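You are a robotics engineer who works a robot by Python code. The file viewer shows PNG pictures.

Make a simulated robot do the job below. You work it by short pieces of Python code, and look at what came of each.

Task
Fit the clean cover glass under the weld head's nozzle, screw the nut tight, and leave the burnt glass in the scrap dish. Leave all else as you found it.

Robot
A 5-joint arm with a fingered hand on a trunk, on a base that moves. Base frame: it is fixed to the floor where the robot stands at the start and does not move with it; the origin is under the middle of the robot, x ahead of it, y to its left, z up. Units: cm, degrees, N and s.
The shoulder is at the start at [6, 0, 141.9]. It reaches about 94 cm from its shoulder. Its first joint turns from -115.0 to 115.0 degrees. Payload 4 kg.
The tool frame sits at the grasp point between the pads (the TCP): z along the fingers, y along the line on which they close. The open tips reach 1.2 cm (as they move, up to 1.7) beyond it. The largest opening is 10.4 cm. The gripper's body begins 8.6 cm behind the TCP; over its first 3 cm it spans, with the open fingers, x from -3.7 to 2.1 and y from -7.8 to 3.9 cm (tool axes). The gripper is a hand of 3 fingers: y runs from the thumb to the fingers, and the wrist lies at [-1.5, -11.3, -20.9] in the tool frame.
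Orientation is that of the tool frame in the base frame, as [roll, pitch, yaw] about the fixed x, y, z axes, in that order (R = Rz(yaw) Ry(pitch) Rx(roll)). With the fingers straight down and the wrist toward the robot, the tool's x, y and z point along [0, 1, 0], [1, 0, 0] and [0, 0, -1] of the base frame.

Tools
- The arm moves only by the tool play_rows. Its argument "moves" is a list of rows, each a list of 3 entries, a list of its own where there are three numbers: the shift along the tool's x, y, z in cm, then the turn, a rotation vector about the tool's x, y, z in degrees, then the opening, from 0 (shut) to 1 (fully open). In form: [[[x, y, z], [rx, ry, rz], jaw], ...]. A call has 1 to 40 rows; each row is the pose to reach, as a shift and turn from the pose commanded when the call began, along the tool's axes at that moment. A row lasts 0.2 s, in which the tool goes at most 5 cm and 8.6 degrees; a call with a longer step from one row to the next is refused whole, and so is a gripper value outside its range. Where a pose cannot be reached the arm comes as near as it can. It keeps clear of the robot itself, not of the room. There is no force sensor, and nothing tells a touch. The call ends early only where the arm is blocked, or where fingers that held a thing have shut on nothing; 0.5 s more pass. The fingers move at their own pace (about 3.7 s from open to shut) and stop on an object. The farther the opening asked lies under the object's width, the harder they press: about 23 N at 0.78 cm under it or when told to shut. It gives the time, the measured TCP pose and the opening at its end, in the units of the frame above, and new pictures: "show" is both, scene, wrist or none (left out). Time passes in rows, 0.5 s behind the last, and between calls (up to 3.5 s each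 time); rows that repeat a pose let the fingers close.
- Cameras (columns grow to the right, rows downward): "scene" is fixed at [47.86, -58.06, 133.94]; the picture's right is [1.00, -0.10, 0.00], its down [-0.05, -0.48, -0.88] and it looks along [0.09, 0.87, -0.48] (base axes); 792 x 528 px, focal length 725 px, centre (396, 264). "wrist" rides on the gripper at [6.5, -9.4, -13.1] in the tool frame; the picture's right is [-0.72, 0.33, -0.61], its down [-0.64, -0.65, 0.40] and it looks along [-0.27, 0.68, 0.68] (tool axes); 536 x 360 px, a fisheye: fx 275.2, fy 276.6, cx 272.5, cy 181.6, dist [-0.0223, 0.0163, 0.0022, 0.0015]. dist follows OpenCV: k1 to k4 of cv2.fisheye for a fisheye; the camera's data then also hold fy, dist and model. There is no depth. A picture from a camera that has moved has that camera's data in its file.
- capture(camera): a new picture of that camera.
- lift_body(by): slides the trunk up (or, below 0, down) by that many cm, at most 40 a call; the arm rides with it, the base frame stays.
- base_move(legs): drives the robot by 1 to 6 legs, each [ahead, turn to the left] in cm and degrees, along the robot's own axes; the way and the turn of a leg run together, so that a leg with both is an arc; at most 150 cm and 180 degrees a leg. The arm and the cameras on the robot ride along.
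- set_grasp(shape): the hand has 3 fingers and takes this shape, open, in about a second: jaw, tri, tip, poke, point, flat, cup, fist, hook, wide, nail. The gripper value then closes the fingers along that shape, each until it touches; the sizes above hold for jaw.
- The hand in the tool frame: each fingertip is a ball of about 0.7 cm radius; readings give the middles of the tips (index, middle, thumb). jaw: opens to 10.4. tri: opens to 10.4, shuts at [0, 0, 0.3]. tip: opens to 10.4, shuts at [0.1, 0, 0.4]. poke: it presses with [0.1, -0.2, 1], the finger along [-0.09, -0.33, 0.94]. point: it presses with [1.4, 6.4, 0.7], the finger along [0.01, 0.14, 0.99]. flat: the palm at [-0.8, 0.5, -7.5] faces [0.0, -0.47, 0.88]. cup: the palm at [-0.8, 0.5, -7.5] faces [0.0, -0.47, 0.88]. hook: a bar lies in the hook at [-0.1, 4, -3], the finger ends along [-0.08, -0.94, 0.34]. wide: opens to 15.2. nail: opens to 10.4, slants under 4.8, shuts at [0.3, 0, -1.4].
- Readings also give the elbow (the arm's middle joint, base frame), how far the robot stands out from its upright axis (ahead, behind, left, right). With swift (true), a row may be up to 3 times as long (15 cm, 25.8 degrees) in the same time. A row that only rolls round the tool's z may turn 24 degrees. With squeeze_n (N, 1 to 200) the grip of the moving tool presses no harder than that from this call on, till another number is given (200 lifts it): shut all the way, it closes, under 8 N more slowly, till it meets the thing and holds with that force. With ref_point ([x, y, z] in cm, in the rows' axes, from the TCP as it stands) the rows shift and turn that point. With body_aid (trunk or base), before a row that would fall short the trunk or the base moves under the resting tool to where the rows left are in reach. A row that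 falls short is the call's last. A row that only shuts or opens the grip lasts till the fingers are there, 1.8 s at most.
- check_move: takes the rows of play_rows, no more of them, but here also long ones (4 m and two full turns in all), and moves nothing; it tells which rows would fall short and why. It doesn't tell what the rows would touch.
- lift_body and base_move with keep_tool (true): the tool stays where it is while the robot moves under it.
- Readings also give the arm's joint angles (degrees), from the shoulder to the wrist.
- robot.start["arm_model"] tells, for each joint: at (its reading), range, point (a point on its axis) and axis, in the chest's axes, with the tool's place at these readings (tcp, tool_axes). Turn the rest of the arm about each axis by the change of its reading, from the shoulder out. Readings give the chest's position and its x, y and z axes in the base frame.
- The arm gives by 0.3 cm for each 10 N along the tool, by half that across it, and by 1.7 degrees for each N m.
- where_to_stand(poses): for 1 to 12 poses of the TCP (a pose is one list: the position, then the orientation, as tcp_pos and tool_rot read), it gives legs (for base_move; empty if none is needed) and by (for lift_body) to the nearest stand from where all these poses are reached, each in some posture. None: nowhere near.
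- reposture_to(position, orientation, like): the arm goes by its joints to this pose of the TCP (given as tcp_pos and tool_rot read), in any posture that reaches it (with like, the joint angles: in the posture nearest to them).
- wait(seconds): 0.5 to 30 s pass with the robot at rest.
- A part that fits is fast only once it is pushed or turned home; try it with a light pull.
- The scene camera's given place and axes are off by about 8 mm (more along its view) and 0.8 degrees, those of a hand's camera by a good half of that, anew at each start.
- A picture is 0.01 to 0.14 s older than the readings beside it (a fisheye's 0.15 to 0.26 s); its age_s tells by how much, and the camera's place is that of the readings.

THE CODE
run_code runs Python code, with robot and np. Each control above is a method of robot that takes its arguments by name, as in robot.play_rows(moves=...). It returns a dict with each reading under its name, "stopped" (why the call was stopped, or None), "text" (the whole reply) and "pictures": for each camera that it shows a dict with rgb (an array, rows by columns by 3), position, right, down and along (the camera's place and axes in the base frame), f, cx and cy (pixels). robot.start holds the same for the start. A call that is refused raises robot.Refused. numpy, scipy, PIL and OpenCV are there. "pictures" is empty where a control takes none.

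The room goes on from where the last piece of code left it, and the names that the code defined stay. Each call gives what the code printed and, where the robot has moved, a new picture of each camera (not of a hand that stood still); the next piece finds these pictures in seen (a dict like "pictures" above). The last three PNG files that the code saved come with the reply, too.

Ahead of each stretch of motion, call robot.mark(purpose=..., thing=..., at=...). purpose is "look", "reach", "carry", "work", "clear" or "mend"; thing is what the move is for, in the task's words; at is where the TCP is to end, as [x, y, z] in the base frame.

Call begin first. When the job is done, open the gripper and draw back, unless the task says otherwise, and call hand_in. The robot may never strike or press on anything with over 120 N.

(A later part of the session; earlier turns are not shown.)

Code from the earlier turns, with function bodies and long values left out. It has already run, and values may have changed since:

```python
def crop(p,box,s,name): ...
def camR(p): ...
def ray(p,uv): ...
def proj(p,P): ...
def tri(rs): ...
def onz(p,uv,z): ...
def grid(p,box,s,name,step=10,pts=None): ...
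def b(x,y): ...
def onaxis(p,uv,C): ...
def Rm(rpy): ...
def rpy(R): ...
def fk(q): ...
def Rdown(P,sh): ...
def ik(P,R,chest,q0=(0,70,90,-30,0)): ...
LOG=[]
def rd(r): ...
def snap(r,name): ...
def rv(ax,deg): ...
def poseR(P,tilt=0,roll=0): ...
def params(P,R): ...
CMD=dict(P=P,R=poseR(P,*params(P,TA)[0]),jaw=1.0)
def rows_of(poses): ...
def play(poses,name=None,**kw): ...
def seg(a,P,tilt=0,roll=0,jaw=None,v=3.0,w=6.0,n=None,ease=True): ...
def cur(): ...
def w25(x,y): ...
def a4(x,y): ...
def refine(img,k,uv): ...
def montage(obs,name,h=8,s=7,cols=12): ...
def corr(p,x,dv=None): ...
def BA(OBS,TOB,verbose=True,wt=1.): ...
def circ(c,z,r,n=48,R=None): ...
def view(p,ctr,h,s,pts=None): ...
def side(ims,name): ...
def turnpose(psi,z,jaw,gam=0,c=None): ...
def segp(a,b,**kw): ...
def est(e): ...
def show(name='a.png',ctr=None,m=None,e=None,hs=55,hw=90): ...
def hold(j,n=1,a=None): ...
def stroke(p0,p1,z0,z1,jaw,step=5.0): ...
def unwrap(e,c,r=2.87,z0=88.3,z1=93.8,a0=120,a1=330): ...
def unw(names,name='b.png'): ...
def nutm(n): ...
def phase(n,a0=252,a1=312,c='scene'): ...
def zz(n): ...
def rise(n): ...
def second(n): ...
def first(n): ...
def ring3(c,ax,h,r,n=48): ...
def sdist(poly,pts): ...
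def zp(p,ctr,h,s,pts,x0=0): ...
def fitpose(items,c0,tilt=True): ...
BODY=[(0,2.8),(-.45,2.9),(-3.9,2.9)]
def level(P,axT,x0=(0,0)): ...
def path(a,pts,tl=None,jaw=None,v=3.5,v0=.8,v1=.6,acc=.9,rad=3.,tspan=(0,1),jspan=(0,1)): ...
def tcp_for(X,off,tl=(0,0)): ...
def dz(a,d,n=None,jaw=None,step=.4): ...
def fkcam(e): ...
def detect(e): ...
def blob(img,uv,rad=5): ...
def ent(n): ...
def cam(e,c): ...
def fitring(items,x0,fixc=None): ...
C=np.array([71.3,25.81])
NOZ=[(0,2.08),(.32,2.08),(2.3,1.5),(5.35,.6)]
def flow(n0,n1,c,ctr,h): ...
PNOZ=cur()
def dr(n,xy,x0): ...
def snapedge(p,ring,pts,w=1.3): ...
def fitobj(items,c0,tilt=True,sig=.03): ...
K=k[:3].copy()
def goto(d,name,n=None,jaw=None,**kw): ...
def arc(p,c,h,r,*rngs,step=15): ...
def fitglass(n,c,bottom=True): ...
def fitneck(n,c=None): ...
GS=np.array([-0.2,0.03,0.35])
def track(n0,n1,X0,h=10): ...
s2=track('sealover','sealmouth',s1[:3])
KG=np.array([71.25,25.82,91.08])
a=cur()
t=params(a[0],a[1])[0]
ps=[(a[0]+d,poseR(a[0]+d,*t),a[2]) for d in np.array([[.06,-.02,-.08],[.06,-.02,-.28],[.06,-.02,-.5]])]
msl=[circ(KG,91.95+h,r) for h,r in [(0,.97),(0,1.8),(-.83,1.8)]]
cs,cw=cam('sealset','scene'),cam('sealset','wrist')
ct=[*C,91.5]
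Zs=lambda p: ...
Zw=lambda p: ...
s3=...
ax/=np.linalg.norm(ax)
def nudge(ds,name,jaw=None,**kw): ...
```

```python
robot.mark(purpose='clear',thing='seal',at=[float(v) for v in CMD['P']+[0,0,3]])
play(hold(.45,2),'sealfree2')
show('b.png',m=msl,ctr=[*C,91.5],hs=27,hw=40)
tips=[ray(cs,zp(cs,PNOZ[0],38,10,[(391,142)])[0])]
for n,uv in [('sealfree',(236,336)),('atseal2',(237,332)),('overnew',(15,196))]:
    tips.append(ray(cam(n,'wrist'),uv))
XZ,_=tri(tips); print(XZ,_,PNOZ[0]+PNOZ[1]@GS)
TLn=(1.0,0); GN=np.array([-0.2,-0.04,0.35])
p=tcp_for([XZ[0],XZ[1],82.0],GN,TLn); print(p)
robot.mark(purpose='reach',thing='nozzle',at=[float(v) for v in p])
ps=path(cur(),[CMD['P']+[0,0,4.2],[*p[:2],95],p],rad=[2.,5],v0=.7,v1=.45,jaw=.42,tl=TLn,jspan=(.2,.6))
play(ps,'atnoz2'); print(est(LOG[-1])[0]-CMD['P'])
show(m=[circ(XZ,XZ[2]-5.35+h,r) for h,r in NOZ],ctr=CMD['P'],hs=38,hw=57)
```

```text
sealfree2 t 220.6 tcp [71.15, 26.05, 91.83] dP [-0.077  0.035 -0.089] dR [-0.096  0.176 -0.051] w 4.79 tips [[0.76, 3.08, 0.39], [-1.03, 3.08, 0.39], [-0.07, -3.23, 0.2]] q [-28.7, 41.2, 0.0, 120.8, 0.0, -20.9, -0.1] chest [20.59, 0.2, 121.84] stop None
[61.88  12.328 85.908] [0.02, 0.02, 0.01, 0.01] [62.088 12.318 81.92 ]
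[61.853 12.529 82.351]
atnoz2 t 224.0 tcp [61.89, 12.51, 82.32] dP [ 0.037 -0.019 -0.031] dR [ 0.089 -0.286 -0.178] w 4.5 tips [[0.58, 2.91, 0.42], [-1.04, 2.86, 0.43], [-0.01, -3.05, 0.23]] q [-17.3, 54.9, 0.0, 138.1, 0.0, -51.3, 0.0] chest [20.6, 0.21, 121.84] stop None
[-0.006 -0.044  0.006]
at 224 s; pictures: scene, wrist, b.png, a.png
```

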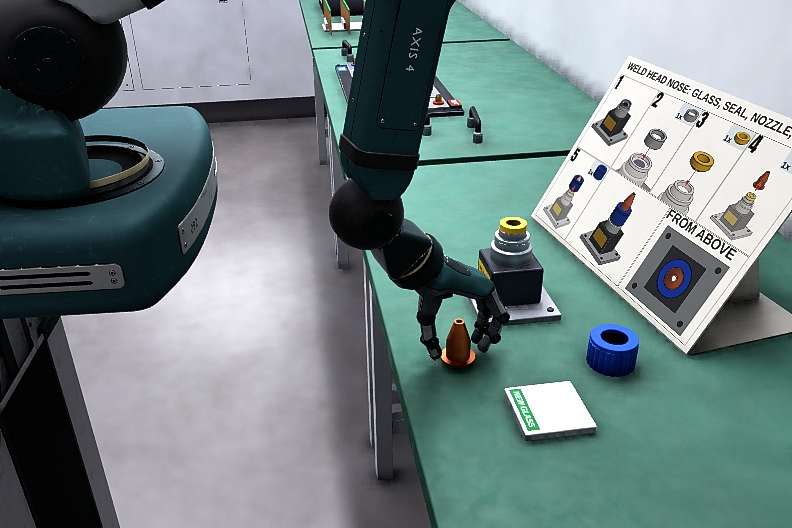

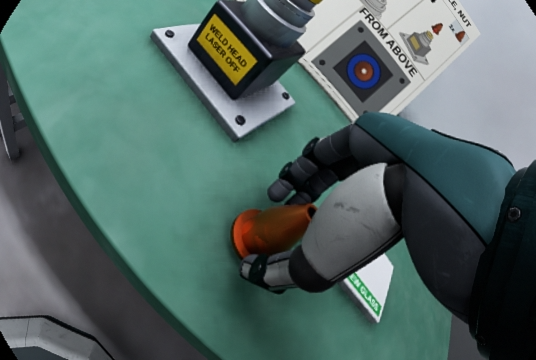

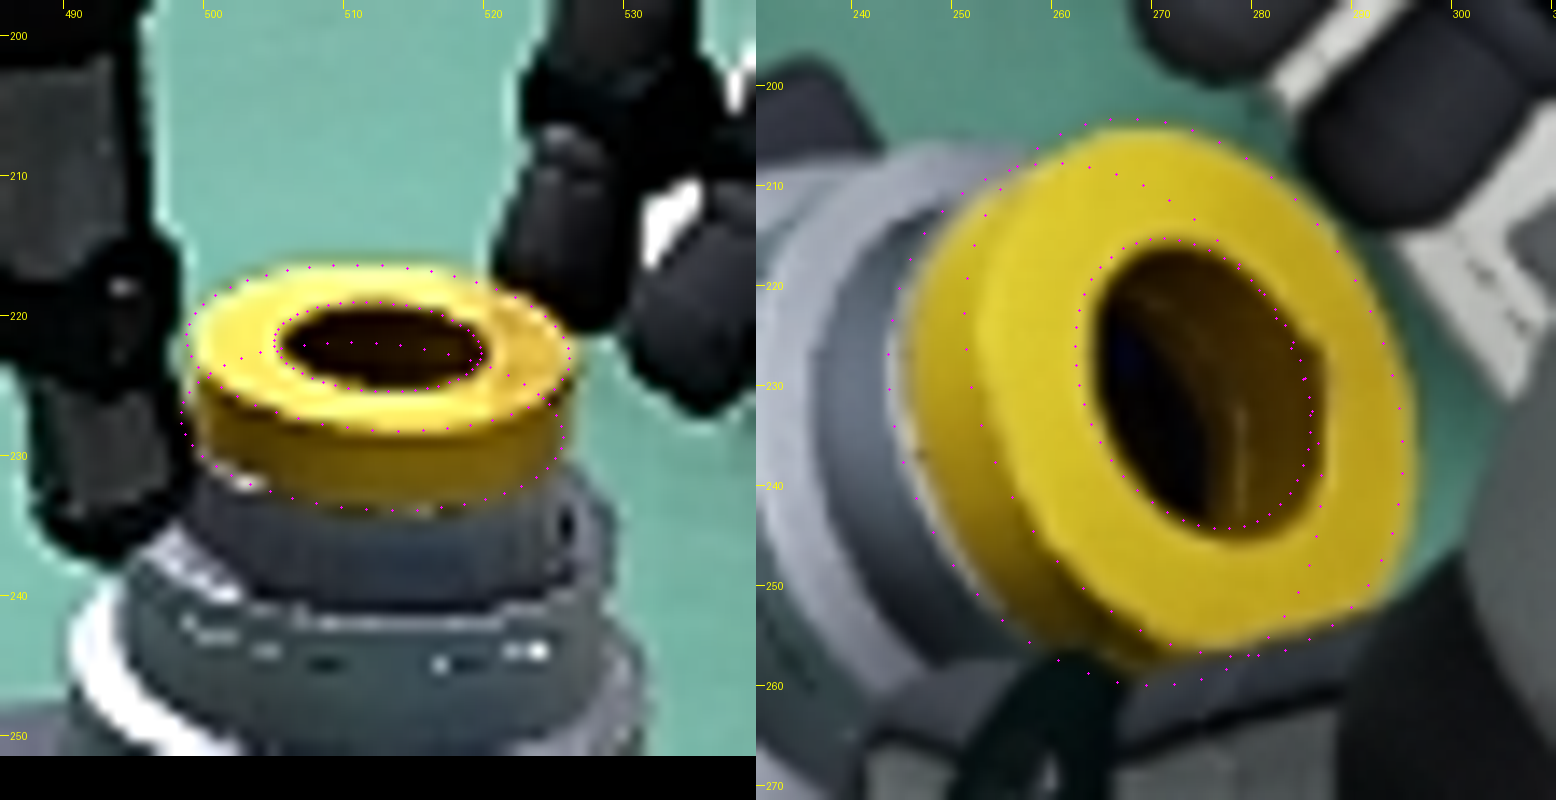

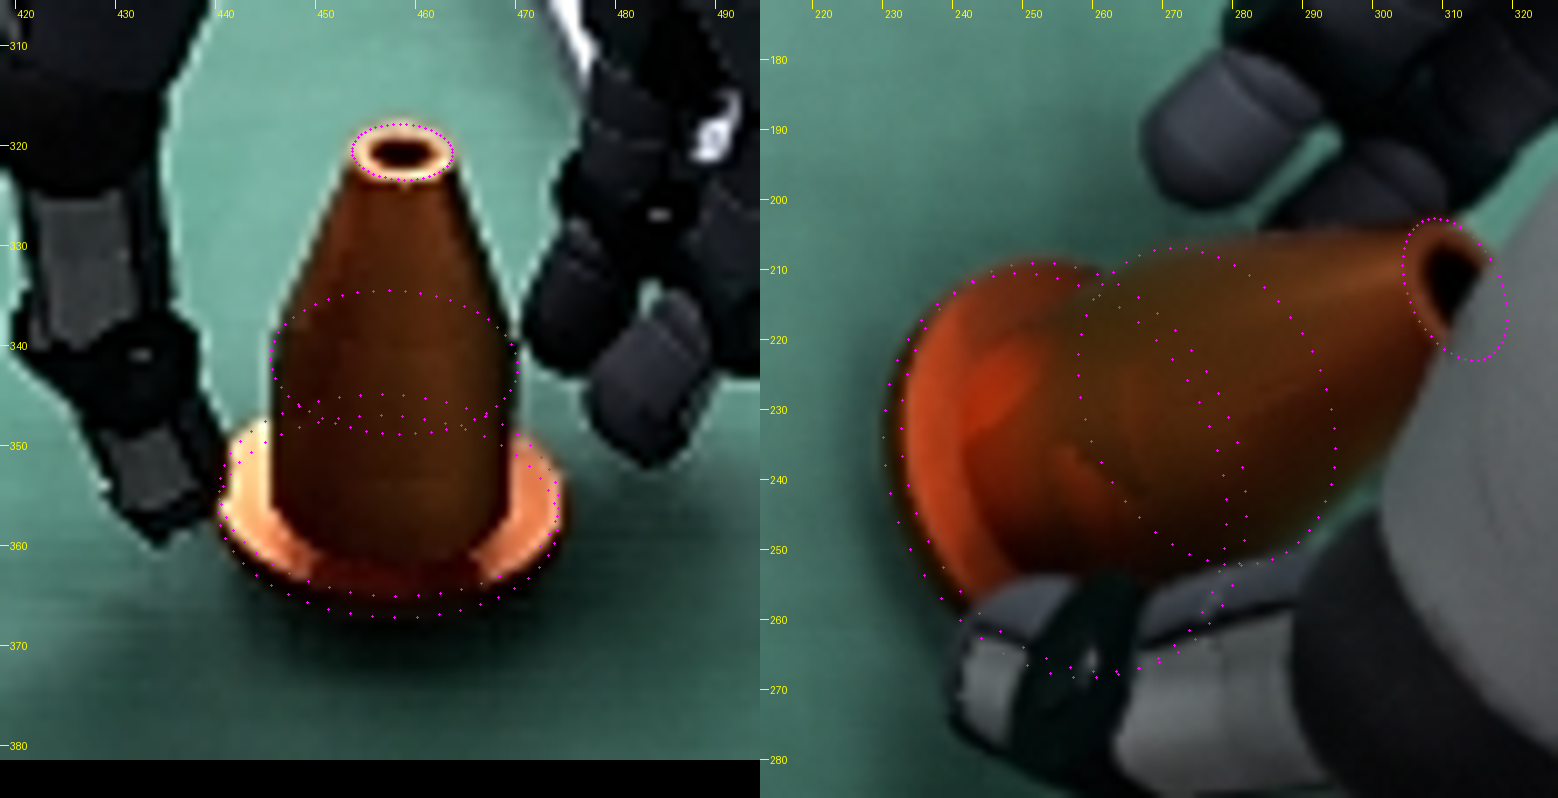

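```python
play(hold(0.1,2),'nozgrip2',squeeze_n=8)
show('b.png',m=[circ(XZ,XZ[2]-5.35+h,r) for h,r in NOZ],ctr=CMD['P'],hs=38,hw=57)
cw=cam('sealfree2','wrist'); KS,_=tri([ray(cs,zp(cs,[*C,91.5],27,14,[(385,348)])[0]),ray(cw,zp(cw,[*C,91.5],40,10,[(1211,395)],756)[0])]); print('seal',KS,_)
if 1.6<LOG[-1]['gripper_width']<2.8:
    p=tcp_for([KS[0],KS[1],94.8],GN,TLn)
    robot.mark(purpose='carry',thing='nozzle',at=[float(p[0]),float(p[1]),93.8])
    ps=path(cur(),[CMD['P']+[0,0,15],p+[0,0,2.6],p],rad=[6,2.4],v0=.45,v1=.5)
    play(ps,'nozover'); print(est(LOG[-1])[0]-CMD['P'])
    show(m=[circ(KS,94.8-82+XZ[2]-5.35+h,r) for h,r in NOZ]+[circ(KS,KS[2],.97),circ(KS,KS[2],1.8)],ctr=[*C,94.8],hs=32,hw=57)
```

```text
nozgrip2 t 225.3 tcp [61.89, 12.51, 82.34] dP [ 0.037 -0.019 -0.011] dR [ 0.089 -0.286 -0.178] w 2.27 tips [[0.59, 1.93, 0.42], [-1.2, 1.76, 0.4], [0.01, -2.03, 0.2]] q [-17.3, 54.8, 0.0, 138.1, 0.0, -51.3, 0.0] chest [20.59, 0.2, 121.84] stop None
seal [71.285 25.705 91.984] [0.01, 0.01]
nozover t 228.6 tcp [71.13, 25.95, 95.18] dP [-0.089  0.053  0.029] dR [ 0.088  0.048 -0.14 ] w 2.14 tips [[0.6, 1.79, 0.42], [-1.06, 1.79, 0.47], [-0.05, -2.01, 0.27]] q [-28.6, 35.9, 0.0, 121.8, 0.0, -15.7, 0.2] chest [20.62, 0.22, 121.84] stop None
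[-0.061  0.085  0.022]
at 229 s; pictures: scene, wrist, b.png, a.png
```

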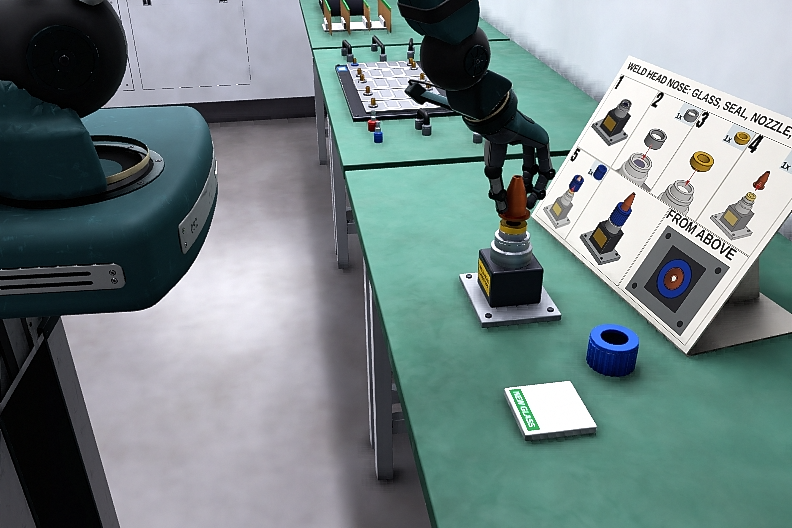

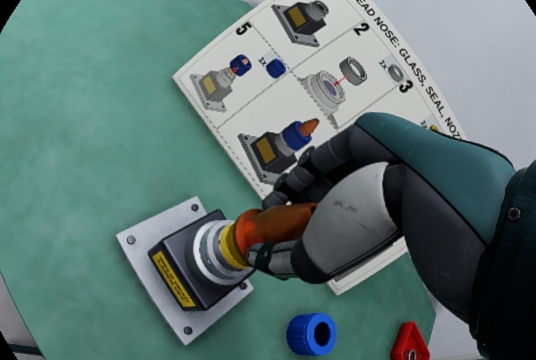

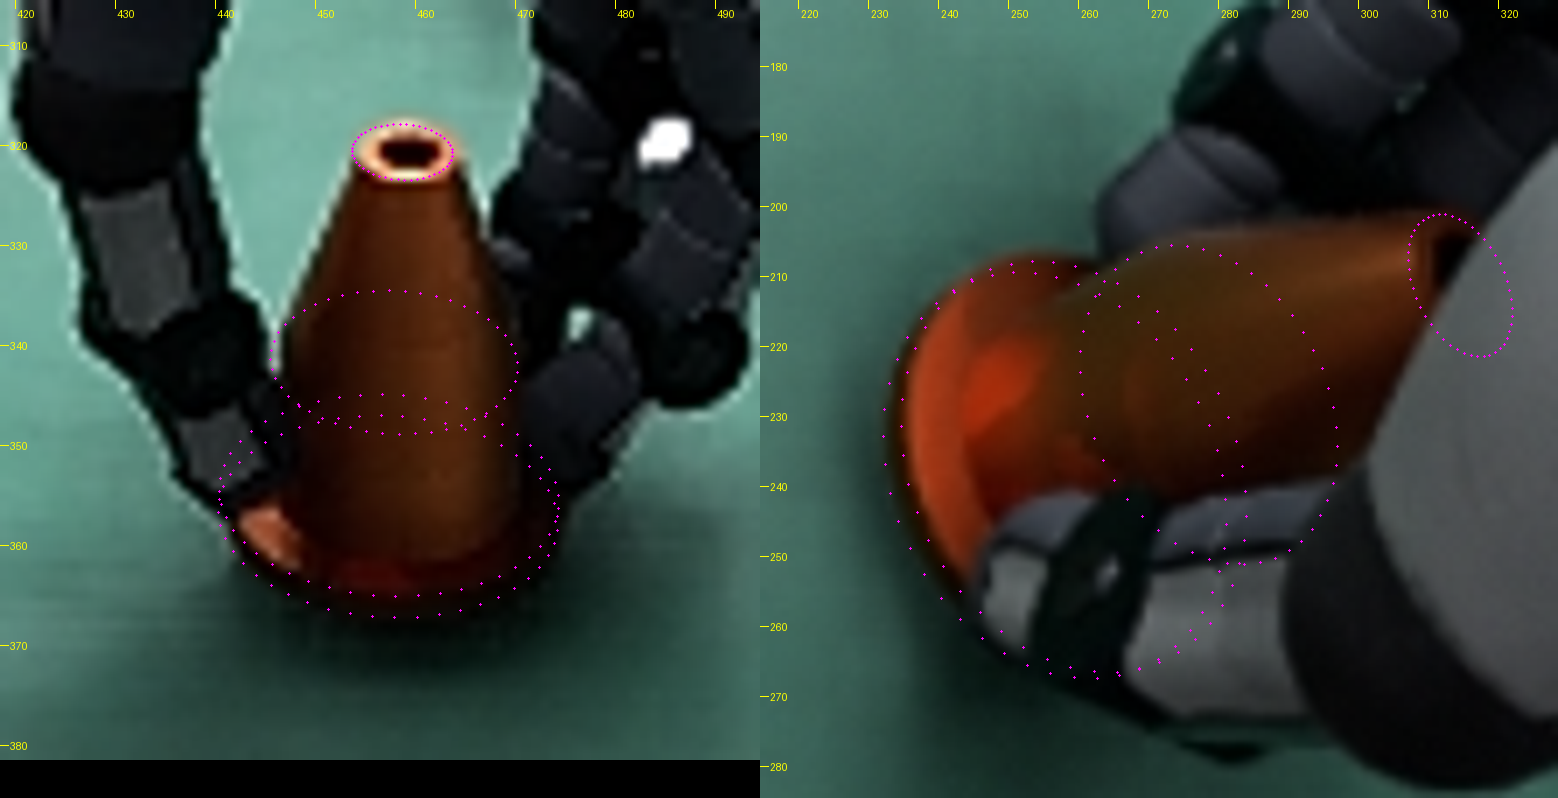

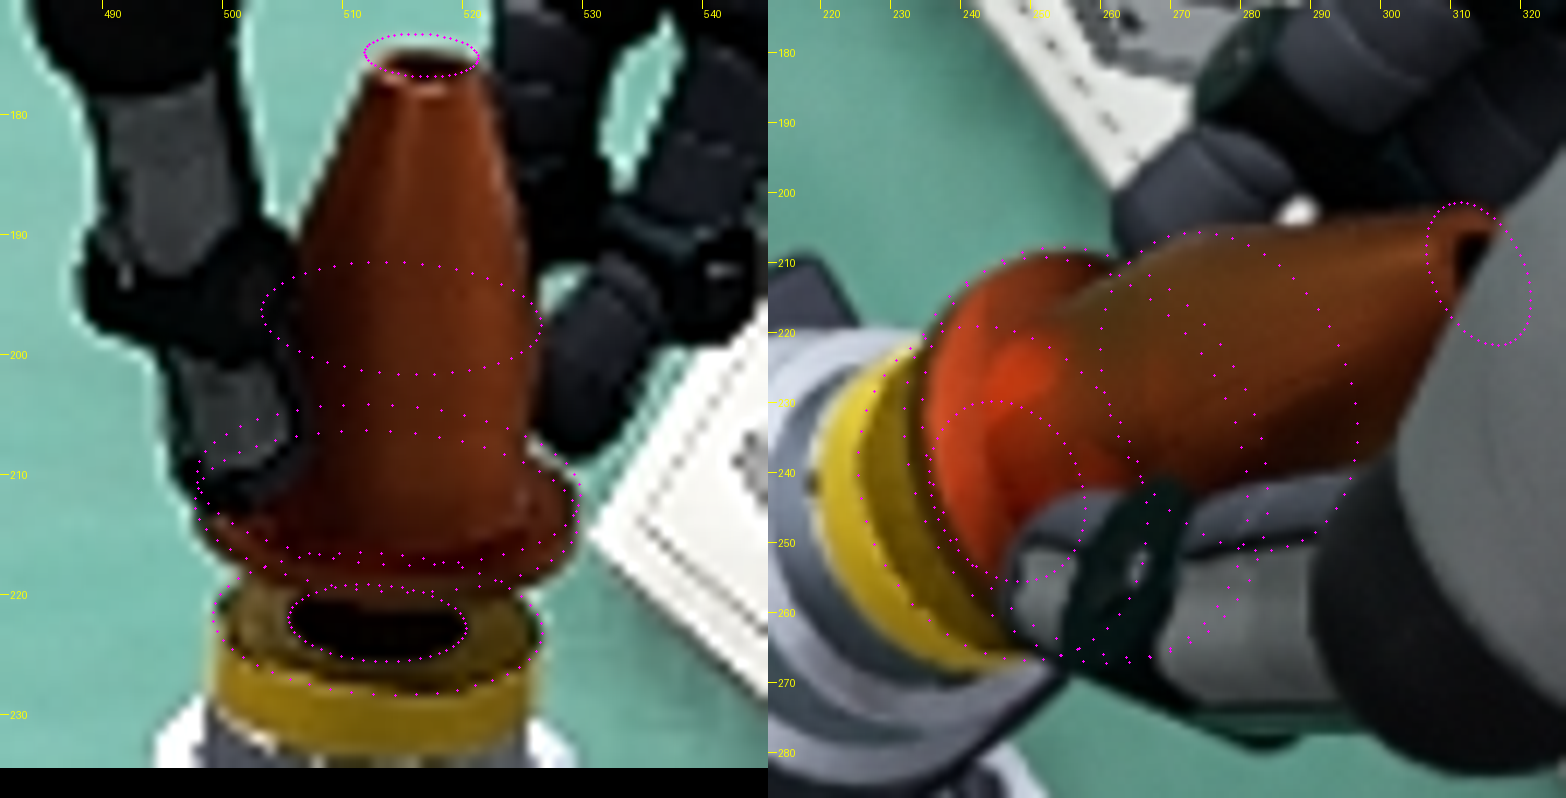

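```python
cs,cw=cam('nozover','scene'),cam('nozover','wrist'); ct=[*C,94.8]
Zs=lambda p:zp(cs,ct,32,12,p); Zw=lambda p:zp(cw,ct,57,7,p,768)
n1=fitobj([(cw,.37,2.08,Zw([(924,410),(935,335),(975,278),(1030,253),(1075,252),(1105,260),(935,490),(975,575)])),
(cw,0,2.08,Zw([(908,420),(915,365),(920,510),(960,595),(990,628)])),
(cs,0,2.08,Zs([(196,520),(220,555),(300,588),(400,603),(500,595),(555,572),(578,540)])),
(cs,.37,2.08,Zs([(545,458),(570,480),(580,505)])),
(cw,2.3,1.5,Zw([(1165,240),(1200,230)])),
(cw,5.38,.6,Zw([(1460,209),(1440,235),(1442,275)])),
(cw,5.38,.37,Zw([(1455,255),(1470,232),(1458,280)])),
(cs,5.38,.6,Zs([(368,70),(488,72),(428,48),(428,92)]))],[71.3,25.7,93.22])
k3=fitobj([(cs,0,.97,Zs([(290,622),(320,648),(385,660),(440,652),(467,630)])),
(cw,0,1.8,Zw([(862,455),(872,395),(900,355),(872,520),(910,590),(965,638)])),
(cs,0,1.8,Zs([(217,620),(260,665),(330,686),(400,692),(480,682),(540,635)])),
(cw,-.83,1.8,Zw([(815,480),(830,405),(870,358),(828,555),(875,630),(945,670)])),
(cs,-.83,1.8,Zs([(212,690),(280,742),(390,760),(480,748),(530,705)]))],KS,False)
fitneck('nozover')
ax=np.array([n1[3],n1[4],1]);ax/=np.linalg.norm(ax); sp=n1[:3]-.42*ax; print('spigot',sp,'off',sp[:2]-k3[:2])
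NOZ=[(0,2.08),(.37,2.08),(2.3,1.5),(5.38,.6)]
show(m=[ring3(n1[:3],ax,h,r) for h,r in NOZ]+[circ(k3,k3[2],.97),circ(k3,k3[2],1.8)],ctr=ct,hs=32,hw=57)
```

```text
pos [71.251 25.693 93.279] tilt deg [ 1.857 -1.204] dr [ 0.003 -0.008  0.05  -0.002  0.02  -0.024  0.075 -0.008] sd [0.024 0.027 0.026] [0.372 0.529] rms 0.72
pos [71.289 25.702 91.994] tilt deg [ 0. -0.] dr [ 0.001 -0.034 -0.016  0.04  -0.056] sd [0.016 0.019 0.024] [0.006 0.006] rms 0.4
pos [71.285 25.812 90.123] tilt deg [-0.  0.] dr [-0.006 -0.056 -0.014 -0.005] sd [0.017 0.018 0.025] [0.006 0.006] rms 0.47
spigot [71.238 25.702 92.859] off [-0.052 -0.   ]
at 229 s; pictures: a.png
```

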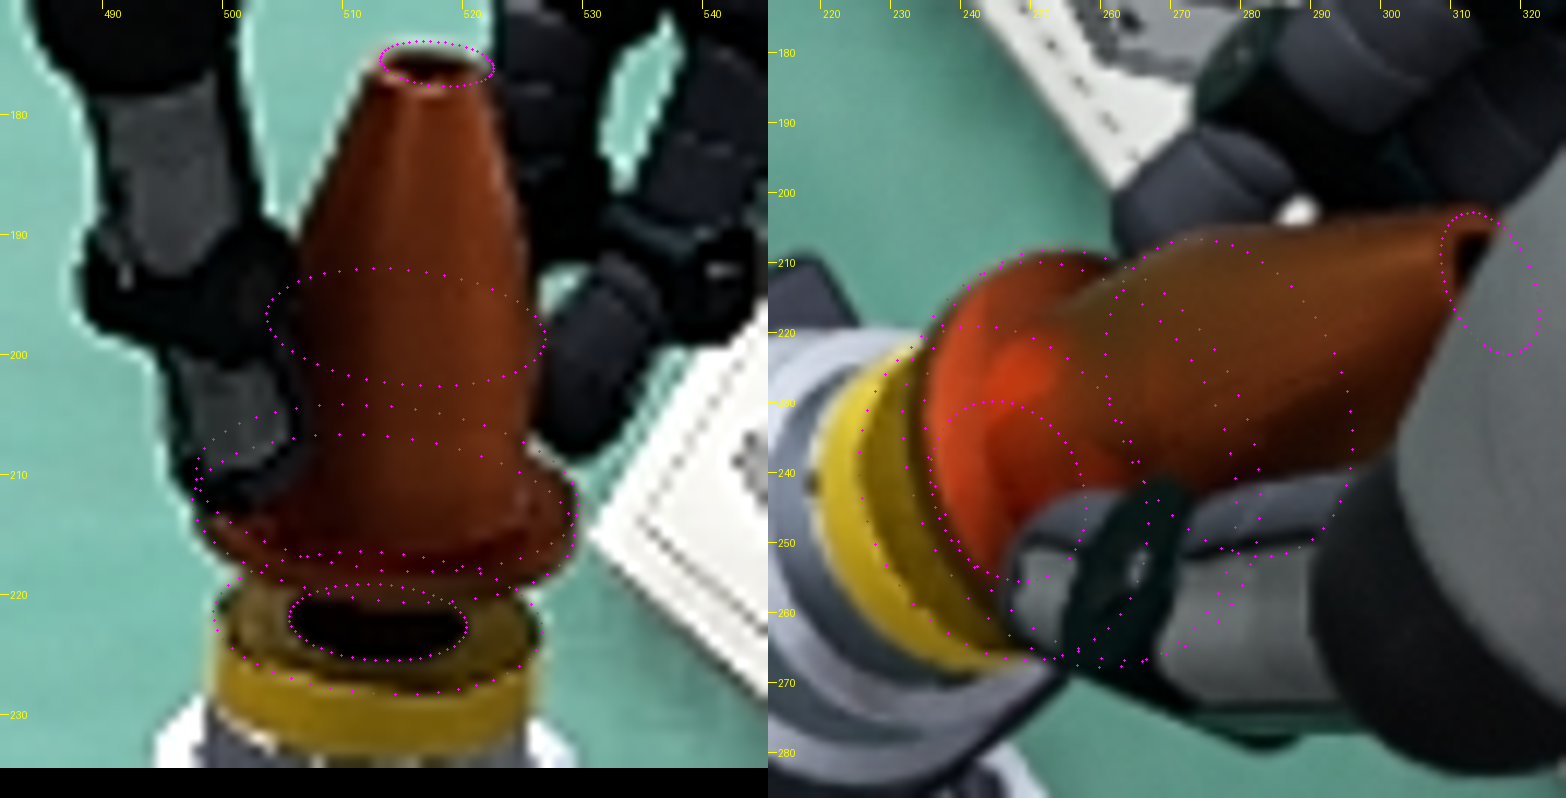

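```python
goto([.04,.01,-.7],'nozmouth',n=3); print(est(LOG[-1])[0]-CMD['P'])
n2=track('nozover','nozmouth',n1[:3]+[0,0,4.5],h=9); fitneck('nozmouth')
NOZ=[(0,2.08),(.4,2.08),(2.3,1.5),(5.42,.6)]
show(m=[circ(k3,92.53+h,r) for h,r in NOZ]+[circ(k3,k3[2]-.83,1.8),circ(k3,k3[2],1.8)],ctr=[*C,94],hs=32,hw=57)
show('b.png',m=[circ([71.35,25.74],91.98+h,r) for h,r in NOZ]+[circ([71.3,25.8],k3[2]-.83,1.8)],ctr=[*C,93.5],hs=32,hw=57,e=ent('atnoz'))
```

```text
nozmouth t 229.5 tcp [71.26, 25.86, 94.57] dP [ 0.001 -0.047  0.119] dR [ 0.088  0.048 -0.228] w 2.14 tips [[0.6, 1.79, 0.42], [-1.06, 1.79, 0.47], [-0.05, -2.01, 0.27]] q [-28.5, 37.0, 0.0, 121.4, 0.0, -16.5, 0.1] chest [20.6, 0.22, 121.84] stop None
[-0.005  0.053  0.08 ]
tri (array([71.395, 25.697, 97.115]), [0.03, 0.03]) 0.98 via cam [71.361 25.694 97.107] slip px (array([ 0.03 , -0.012]), 1.0)
pos [71.3   25.805 90.133] tilt deg [-0. -0.] dr [-0.028 -0.066 -0.014  0.002] sd [0.017 0.017 0.025] [0.006 0.006] rms 0.49
at 230 s; pictures: scene, wrist, a.png, b.png
```

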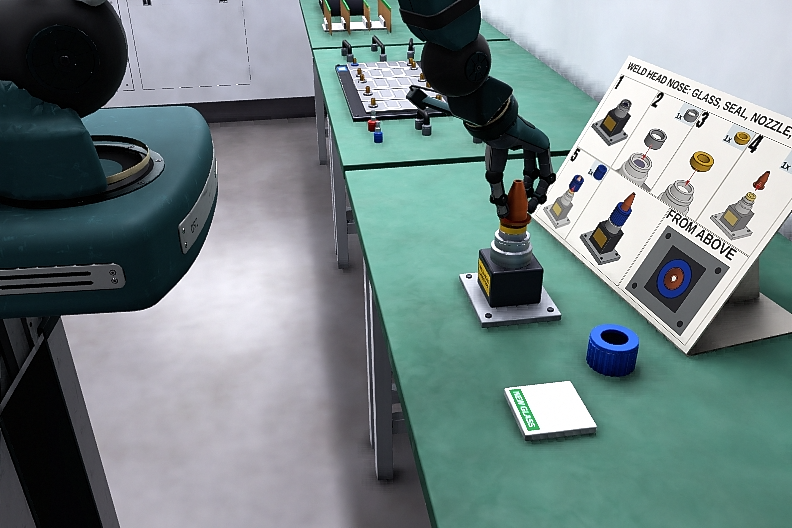

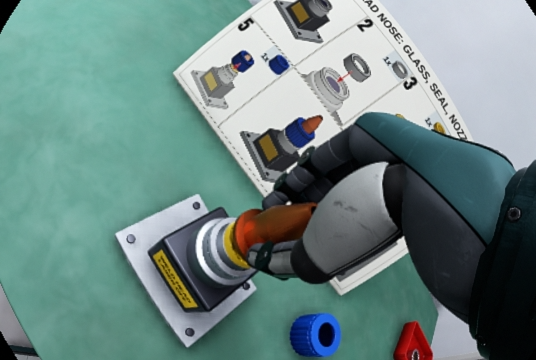

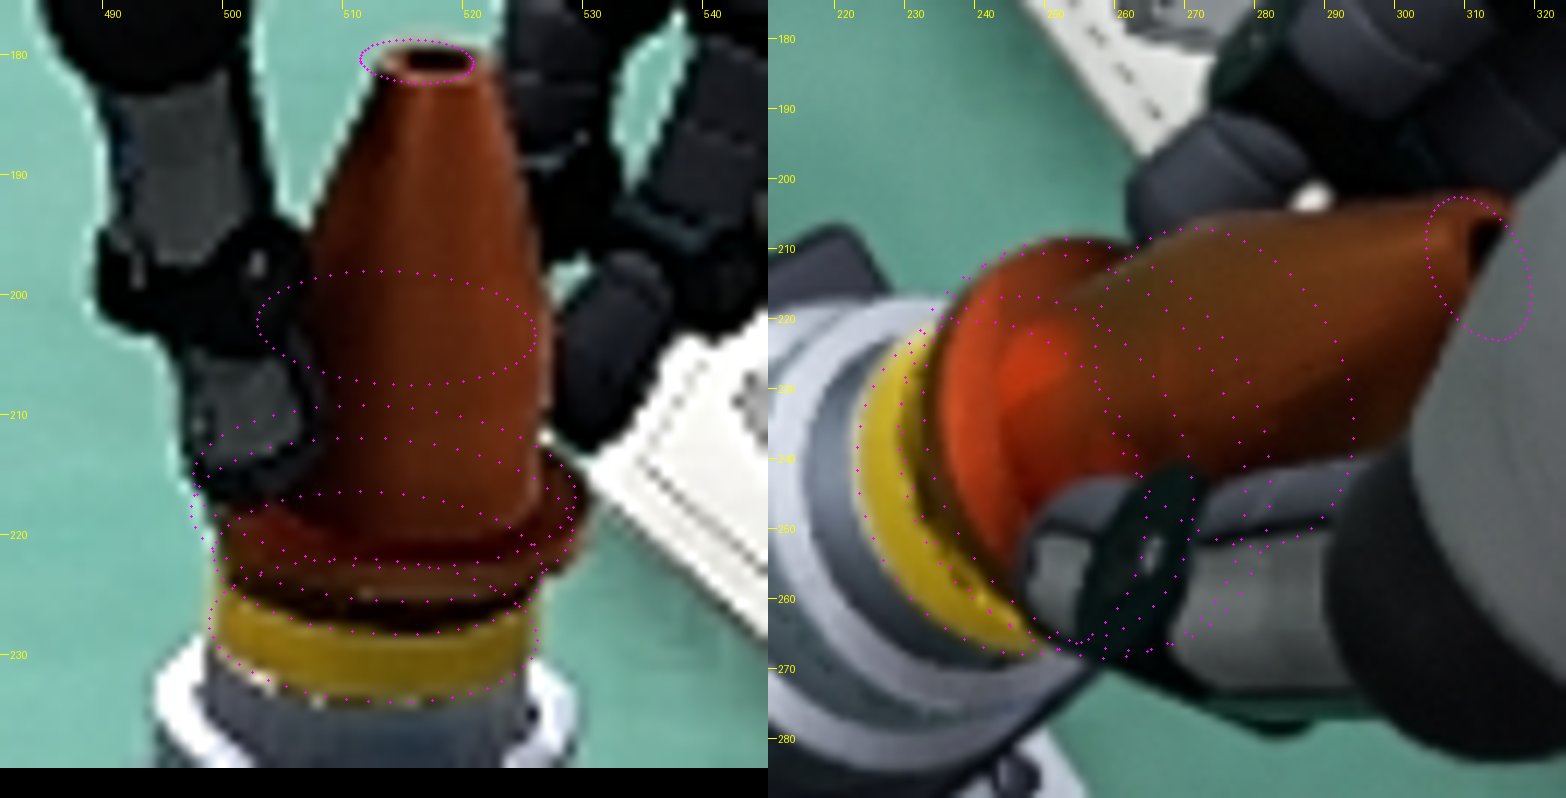

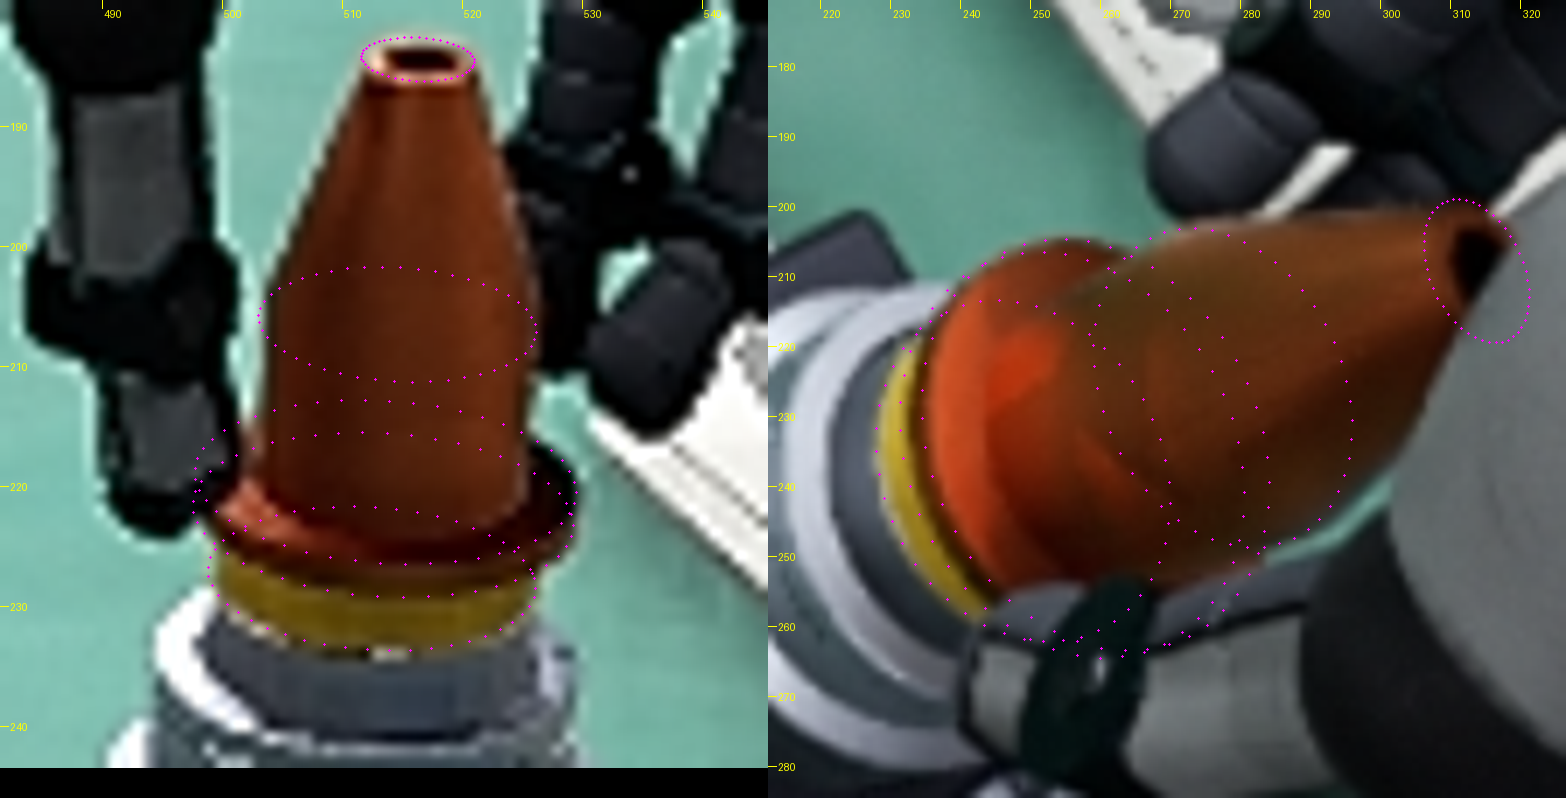

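```python
nudge([[-.15,0,-.08]],'nozmouth2'); print(est(LOG[-1])[0]-CMD['P'])
n3=track('nozmouth','nozmouth2',n2,h=9); print(n3-n2)
show(m=[circ(k3,92.48+h,r) for h,r in NOZ]+[circ(k3,k3[2]-.83,1.8),circ(k3,k3[2],1.8)],ctr=[*C,94],hs=32,hw=57)
```

```text
nozmouth2 t 229.9 tcp [71.26, 25.91, 94.35] dP [ 0.151  0.003 -0.021] dR [ 0.088  0.048 -0.208] w 2.18 tips [[0.6, 1.79, 0.42], [-1.06, 1.79, 0.47], [-0.05, -2.01, 0.27]] q [-28.6, 37.1, 0.0, 121.6, 0.0, -16.7, 0.2] chest [20.6, 0.22, 121.84] stop None
[ 0.041  0.029 -0.004]
tri (array([71.327, 25.669, 97.034]), [0.02, 0.02]) 0.97 via cam [71.384 25.667 97.013] slip px (array([-0.023, -0.006]), 1.0)
[-0.069 -0.028 -0.081]
at 230 s; pictures: scene, wrist, a.png
```

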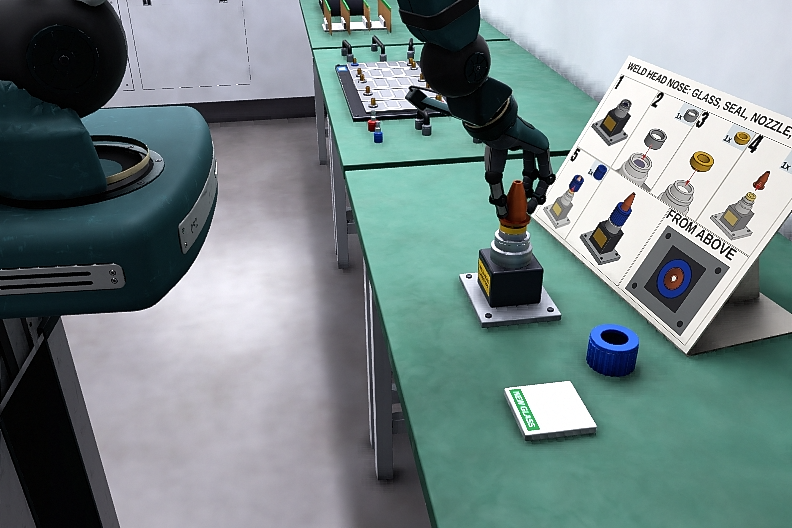

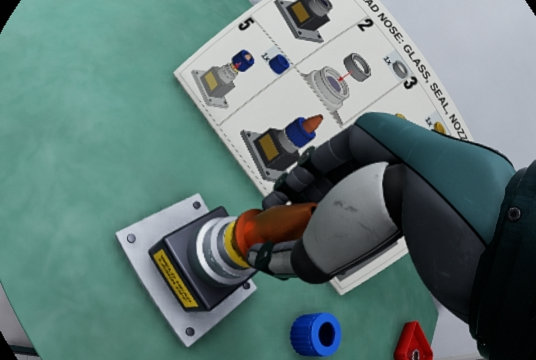

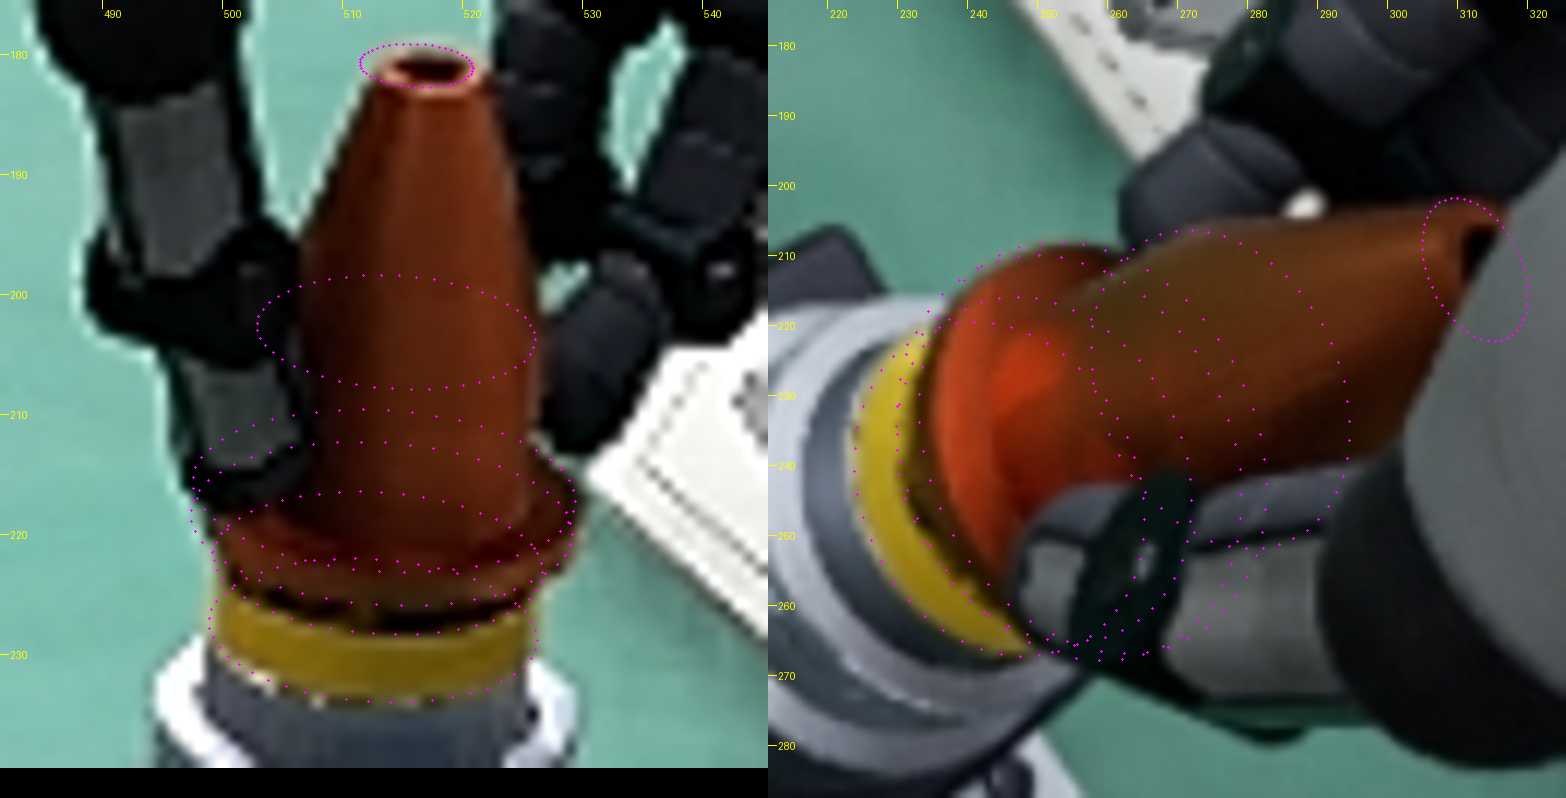

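```python
def resnap(name):
    e=dict(LOG[-1]); e['name']=name
    for c in ('scene','wrist'): e[c]=robot.capture(camera=c)['pictures'][c]
    LOG.append(e)
resnap('nozmouth3')
n4=track('nozmouth','nozmouth3',n2,h=9); print(n4-n2)
show(m=[circ(k3,92.46+h,r) for h,r in NOZ]+[circ(k3,k3[2]-.83,1.8),circ(k3,k3[2],1.8)],ctr=[*C,94],hs=32,hw=57)
```

```text
tri (array([71.326, 25.671, 97.038]), [0.02, 0.02]) 0.97 via cam [71.384 25.669 97.012] slip px (array([-0.005, -0.023]), 1.0)
[-0.069 -0.026 -0.077]
at 230 s; pictures: a.png
```

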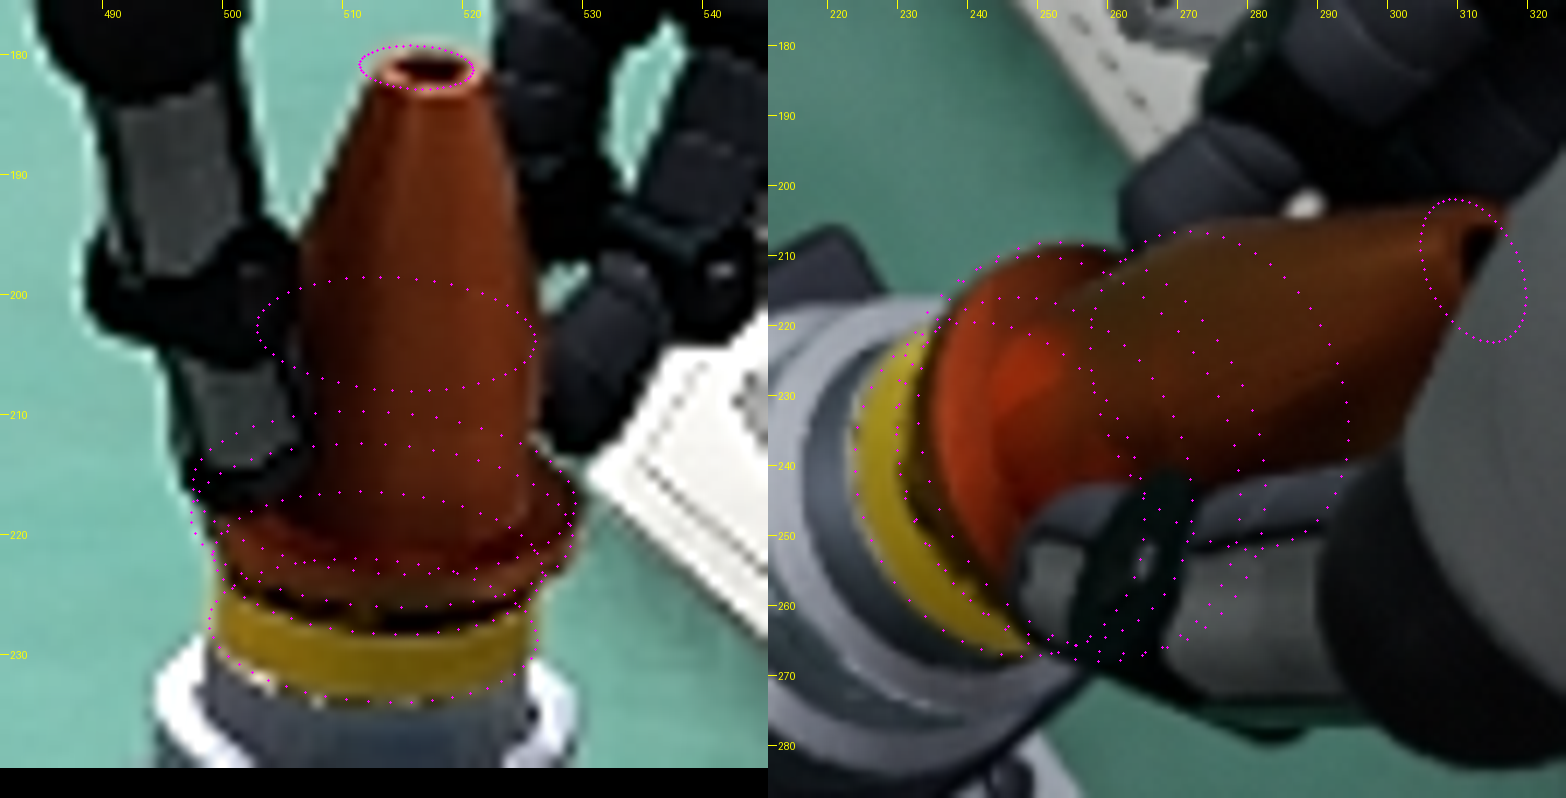

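```python
nudge([[-.07,.02,0],[-.07,.02,-.16],[-.07,.03,-.32],[-.07,.04,-.48]],'nozset'); print(est(LOG[-1])[0]-CMD['P'])
n5=track('nozmouth','nozset',n2,h=9); print(n5-n4)
mz=[circ(K,91.98+h,r) for h,r in NOZ]+[circ(k3,k3[2]-.83,1.8)]
show(m=mz,ctr=[*C,93.5],hs=32,hw=57)
```

```text
nozset t 231.2 tcp [71.14, 25.92, 93.85] dP [ 0.101 -0.027 -0.041] dR [ 0.088  0.048 -0.284] w 2.42 tips [[0.61, 1.74, 0.27], [-1.16, 1.84, 0.49], [0.0, -2.12, 0.25]] q [-28.6, 37.8, 0.0, 121.5, 0.0, -17.4, 0.2] chest [20.59, 0.21, 121.84] stop None
[ 0.075 -0.015  0.017]
tri (array([71.139, 25.68 , 96.566]), [0.01, 0.01]) 0.97 via cam [71.213 25.67  96.492] slip px (array([ 0.22, -0.3 ]), 0.98)
[-0.187  0.009 -0.472]
at 231 s; pictures: scene, wrist, a.png
```

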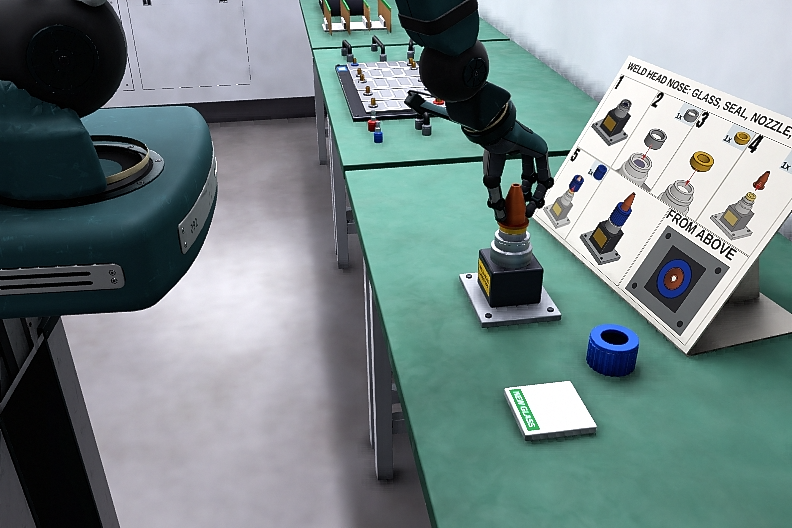

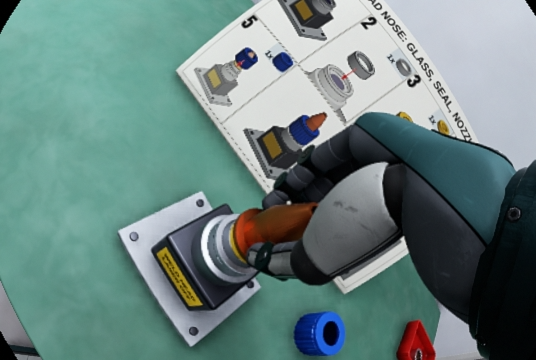

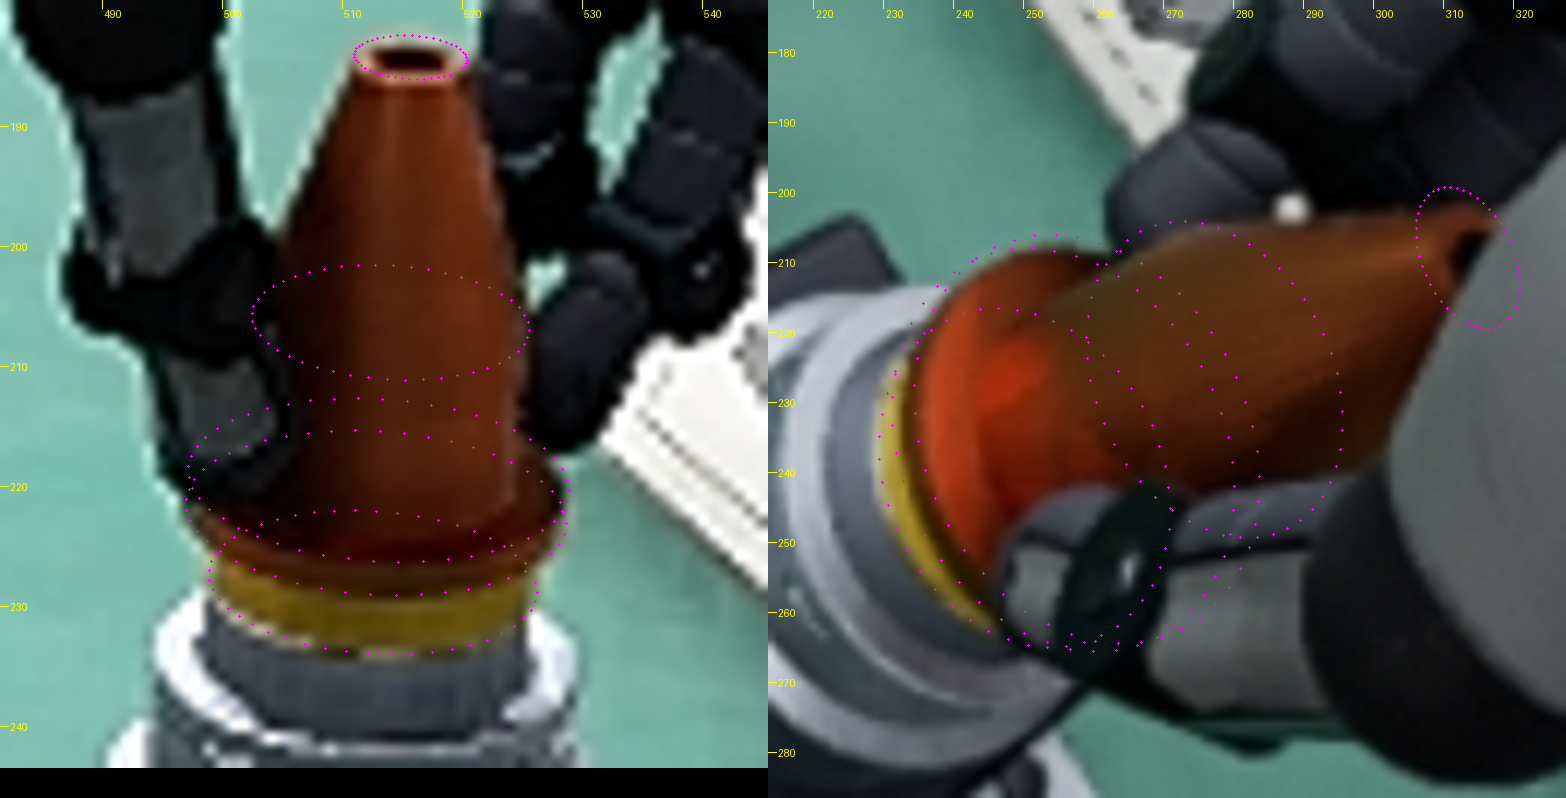

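```python
robot.mark(purpose='clear',thing='nozzle',at=[float(v) for v in CMD['P']+[0,0,6]])
play(hold(.42,2),'nozfree2')
show('b.png',m=mz,ctr=[*C,93.5],hs=32,hw=57)
XU,_=tri([ray(cs,(614.1,336.6)),ray(cam('overnew','wrist'),(219,71)),ray(cam('overnoz','wrist'),(295,333))]); print(XU,_,onz(cs,(614.1,336.6),83.98))
G=np.array([-0.15,-0.04,0.35])
p=tcp_for([XU[0],XU[1],82.55],G)
robot.mark(purpose='reach',thing='nut',at=[float(v) for v in p])
ps=path(cur(),[CMD['P']+[0,0,8.3],[76.5,17,100.5],[*p[:2],94],p],rad=[2.2,4,4],v0=.7,v1=.5,jaw=.68,tl=(0,0),jspan=(.05,.6))
play(ps,'atnut2'); print(est(LOG[-1])[0]-CMD['P'])
show(m=[circ(XU,XU[2]+h,r) for h,r in BODY+[(0,1.62)]],ctr=CMD['P'],hs=48,hw=66)
```

```text
nozfree2 t 232.5 tcp [71.14, 25.92, 93.89] dP [ 0.101 -0.027 -0.001] dR [ 0.04   0.136 -0.384] w 4.39 tips [[0.57, 2.85, 0.39], [-1.11, 2.89, 0.4], [-0.05, -3.01, 0.3]] q [-28.6, 37.8, 0.0, 121.5, 0.0, -17.4, 0.2] chest [20.59, 0.2, 121.84] stop None
[80.394  9.957 83.775] [0.07, 0.08, 0.13] [80.344  9.748 83.98 ]
atnut2 t 236.3 tcp [80.4, 10.14, 82.73] dP [-0.01   0.029 -0.17 ] dR [ 0.    -0.    -0.149] w 6.91 tips [[0.6, 4.1, 0.41], [-1.08, 4.33, 0.4], [0.02, -4.26, 0.3]] q [-9.2, 57.5, 0.0, 107.5, 0.0, -22.1, -0.1] chest [20.59, 0.2, 121.84] stop None
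[ 0.035  0.07  -0.083]
at 236 s; pictures: scene, wrist, b.png, a.png
```

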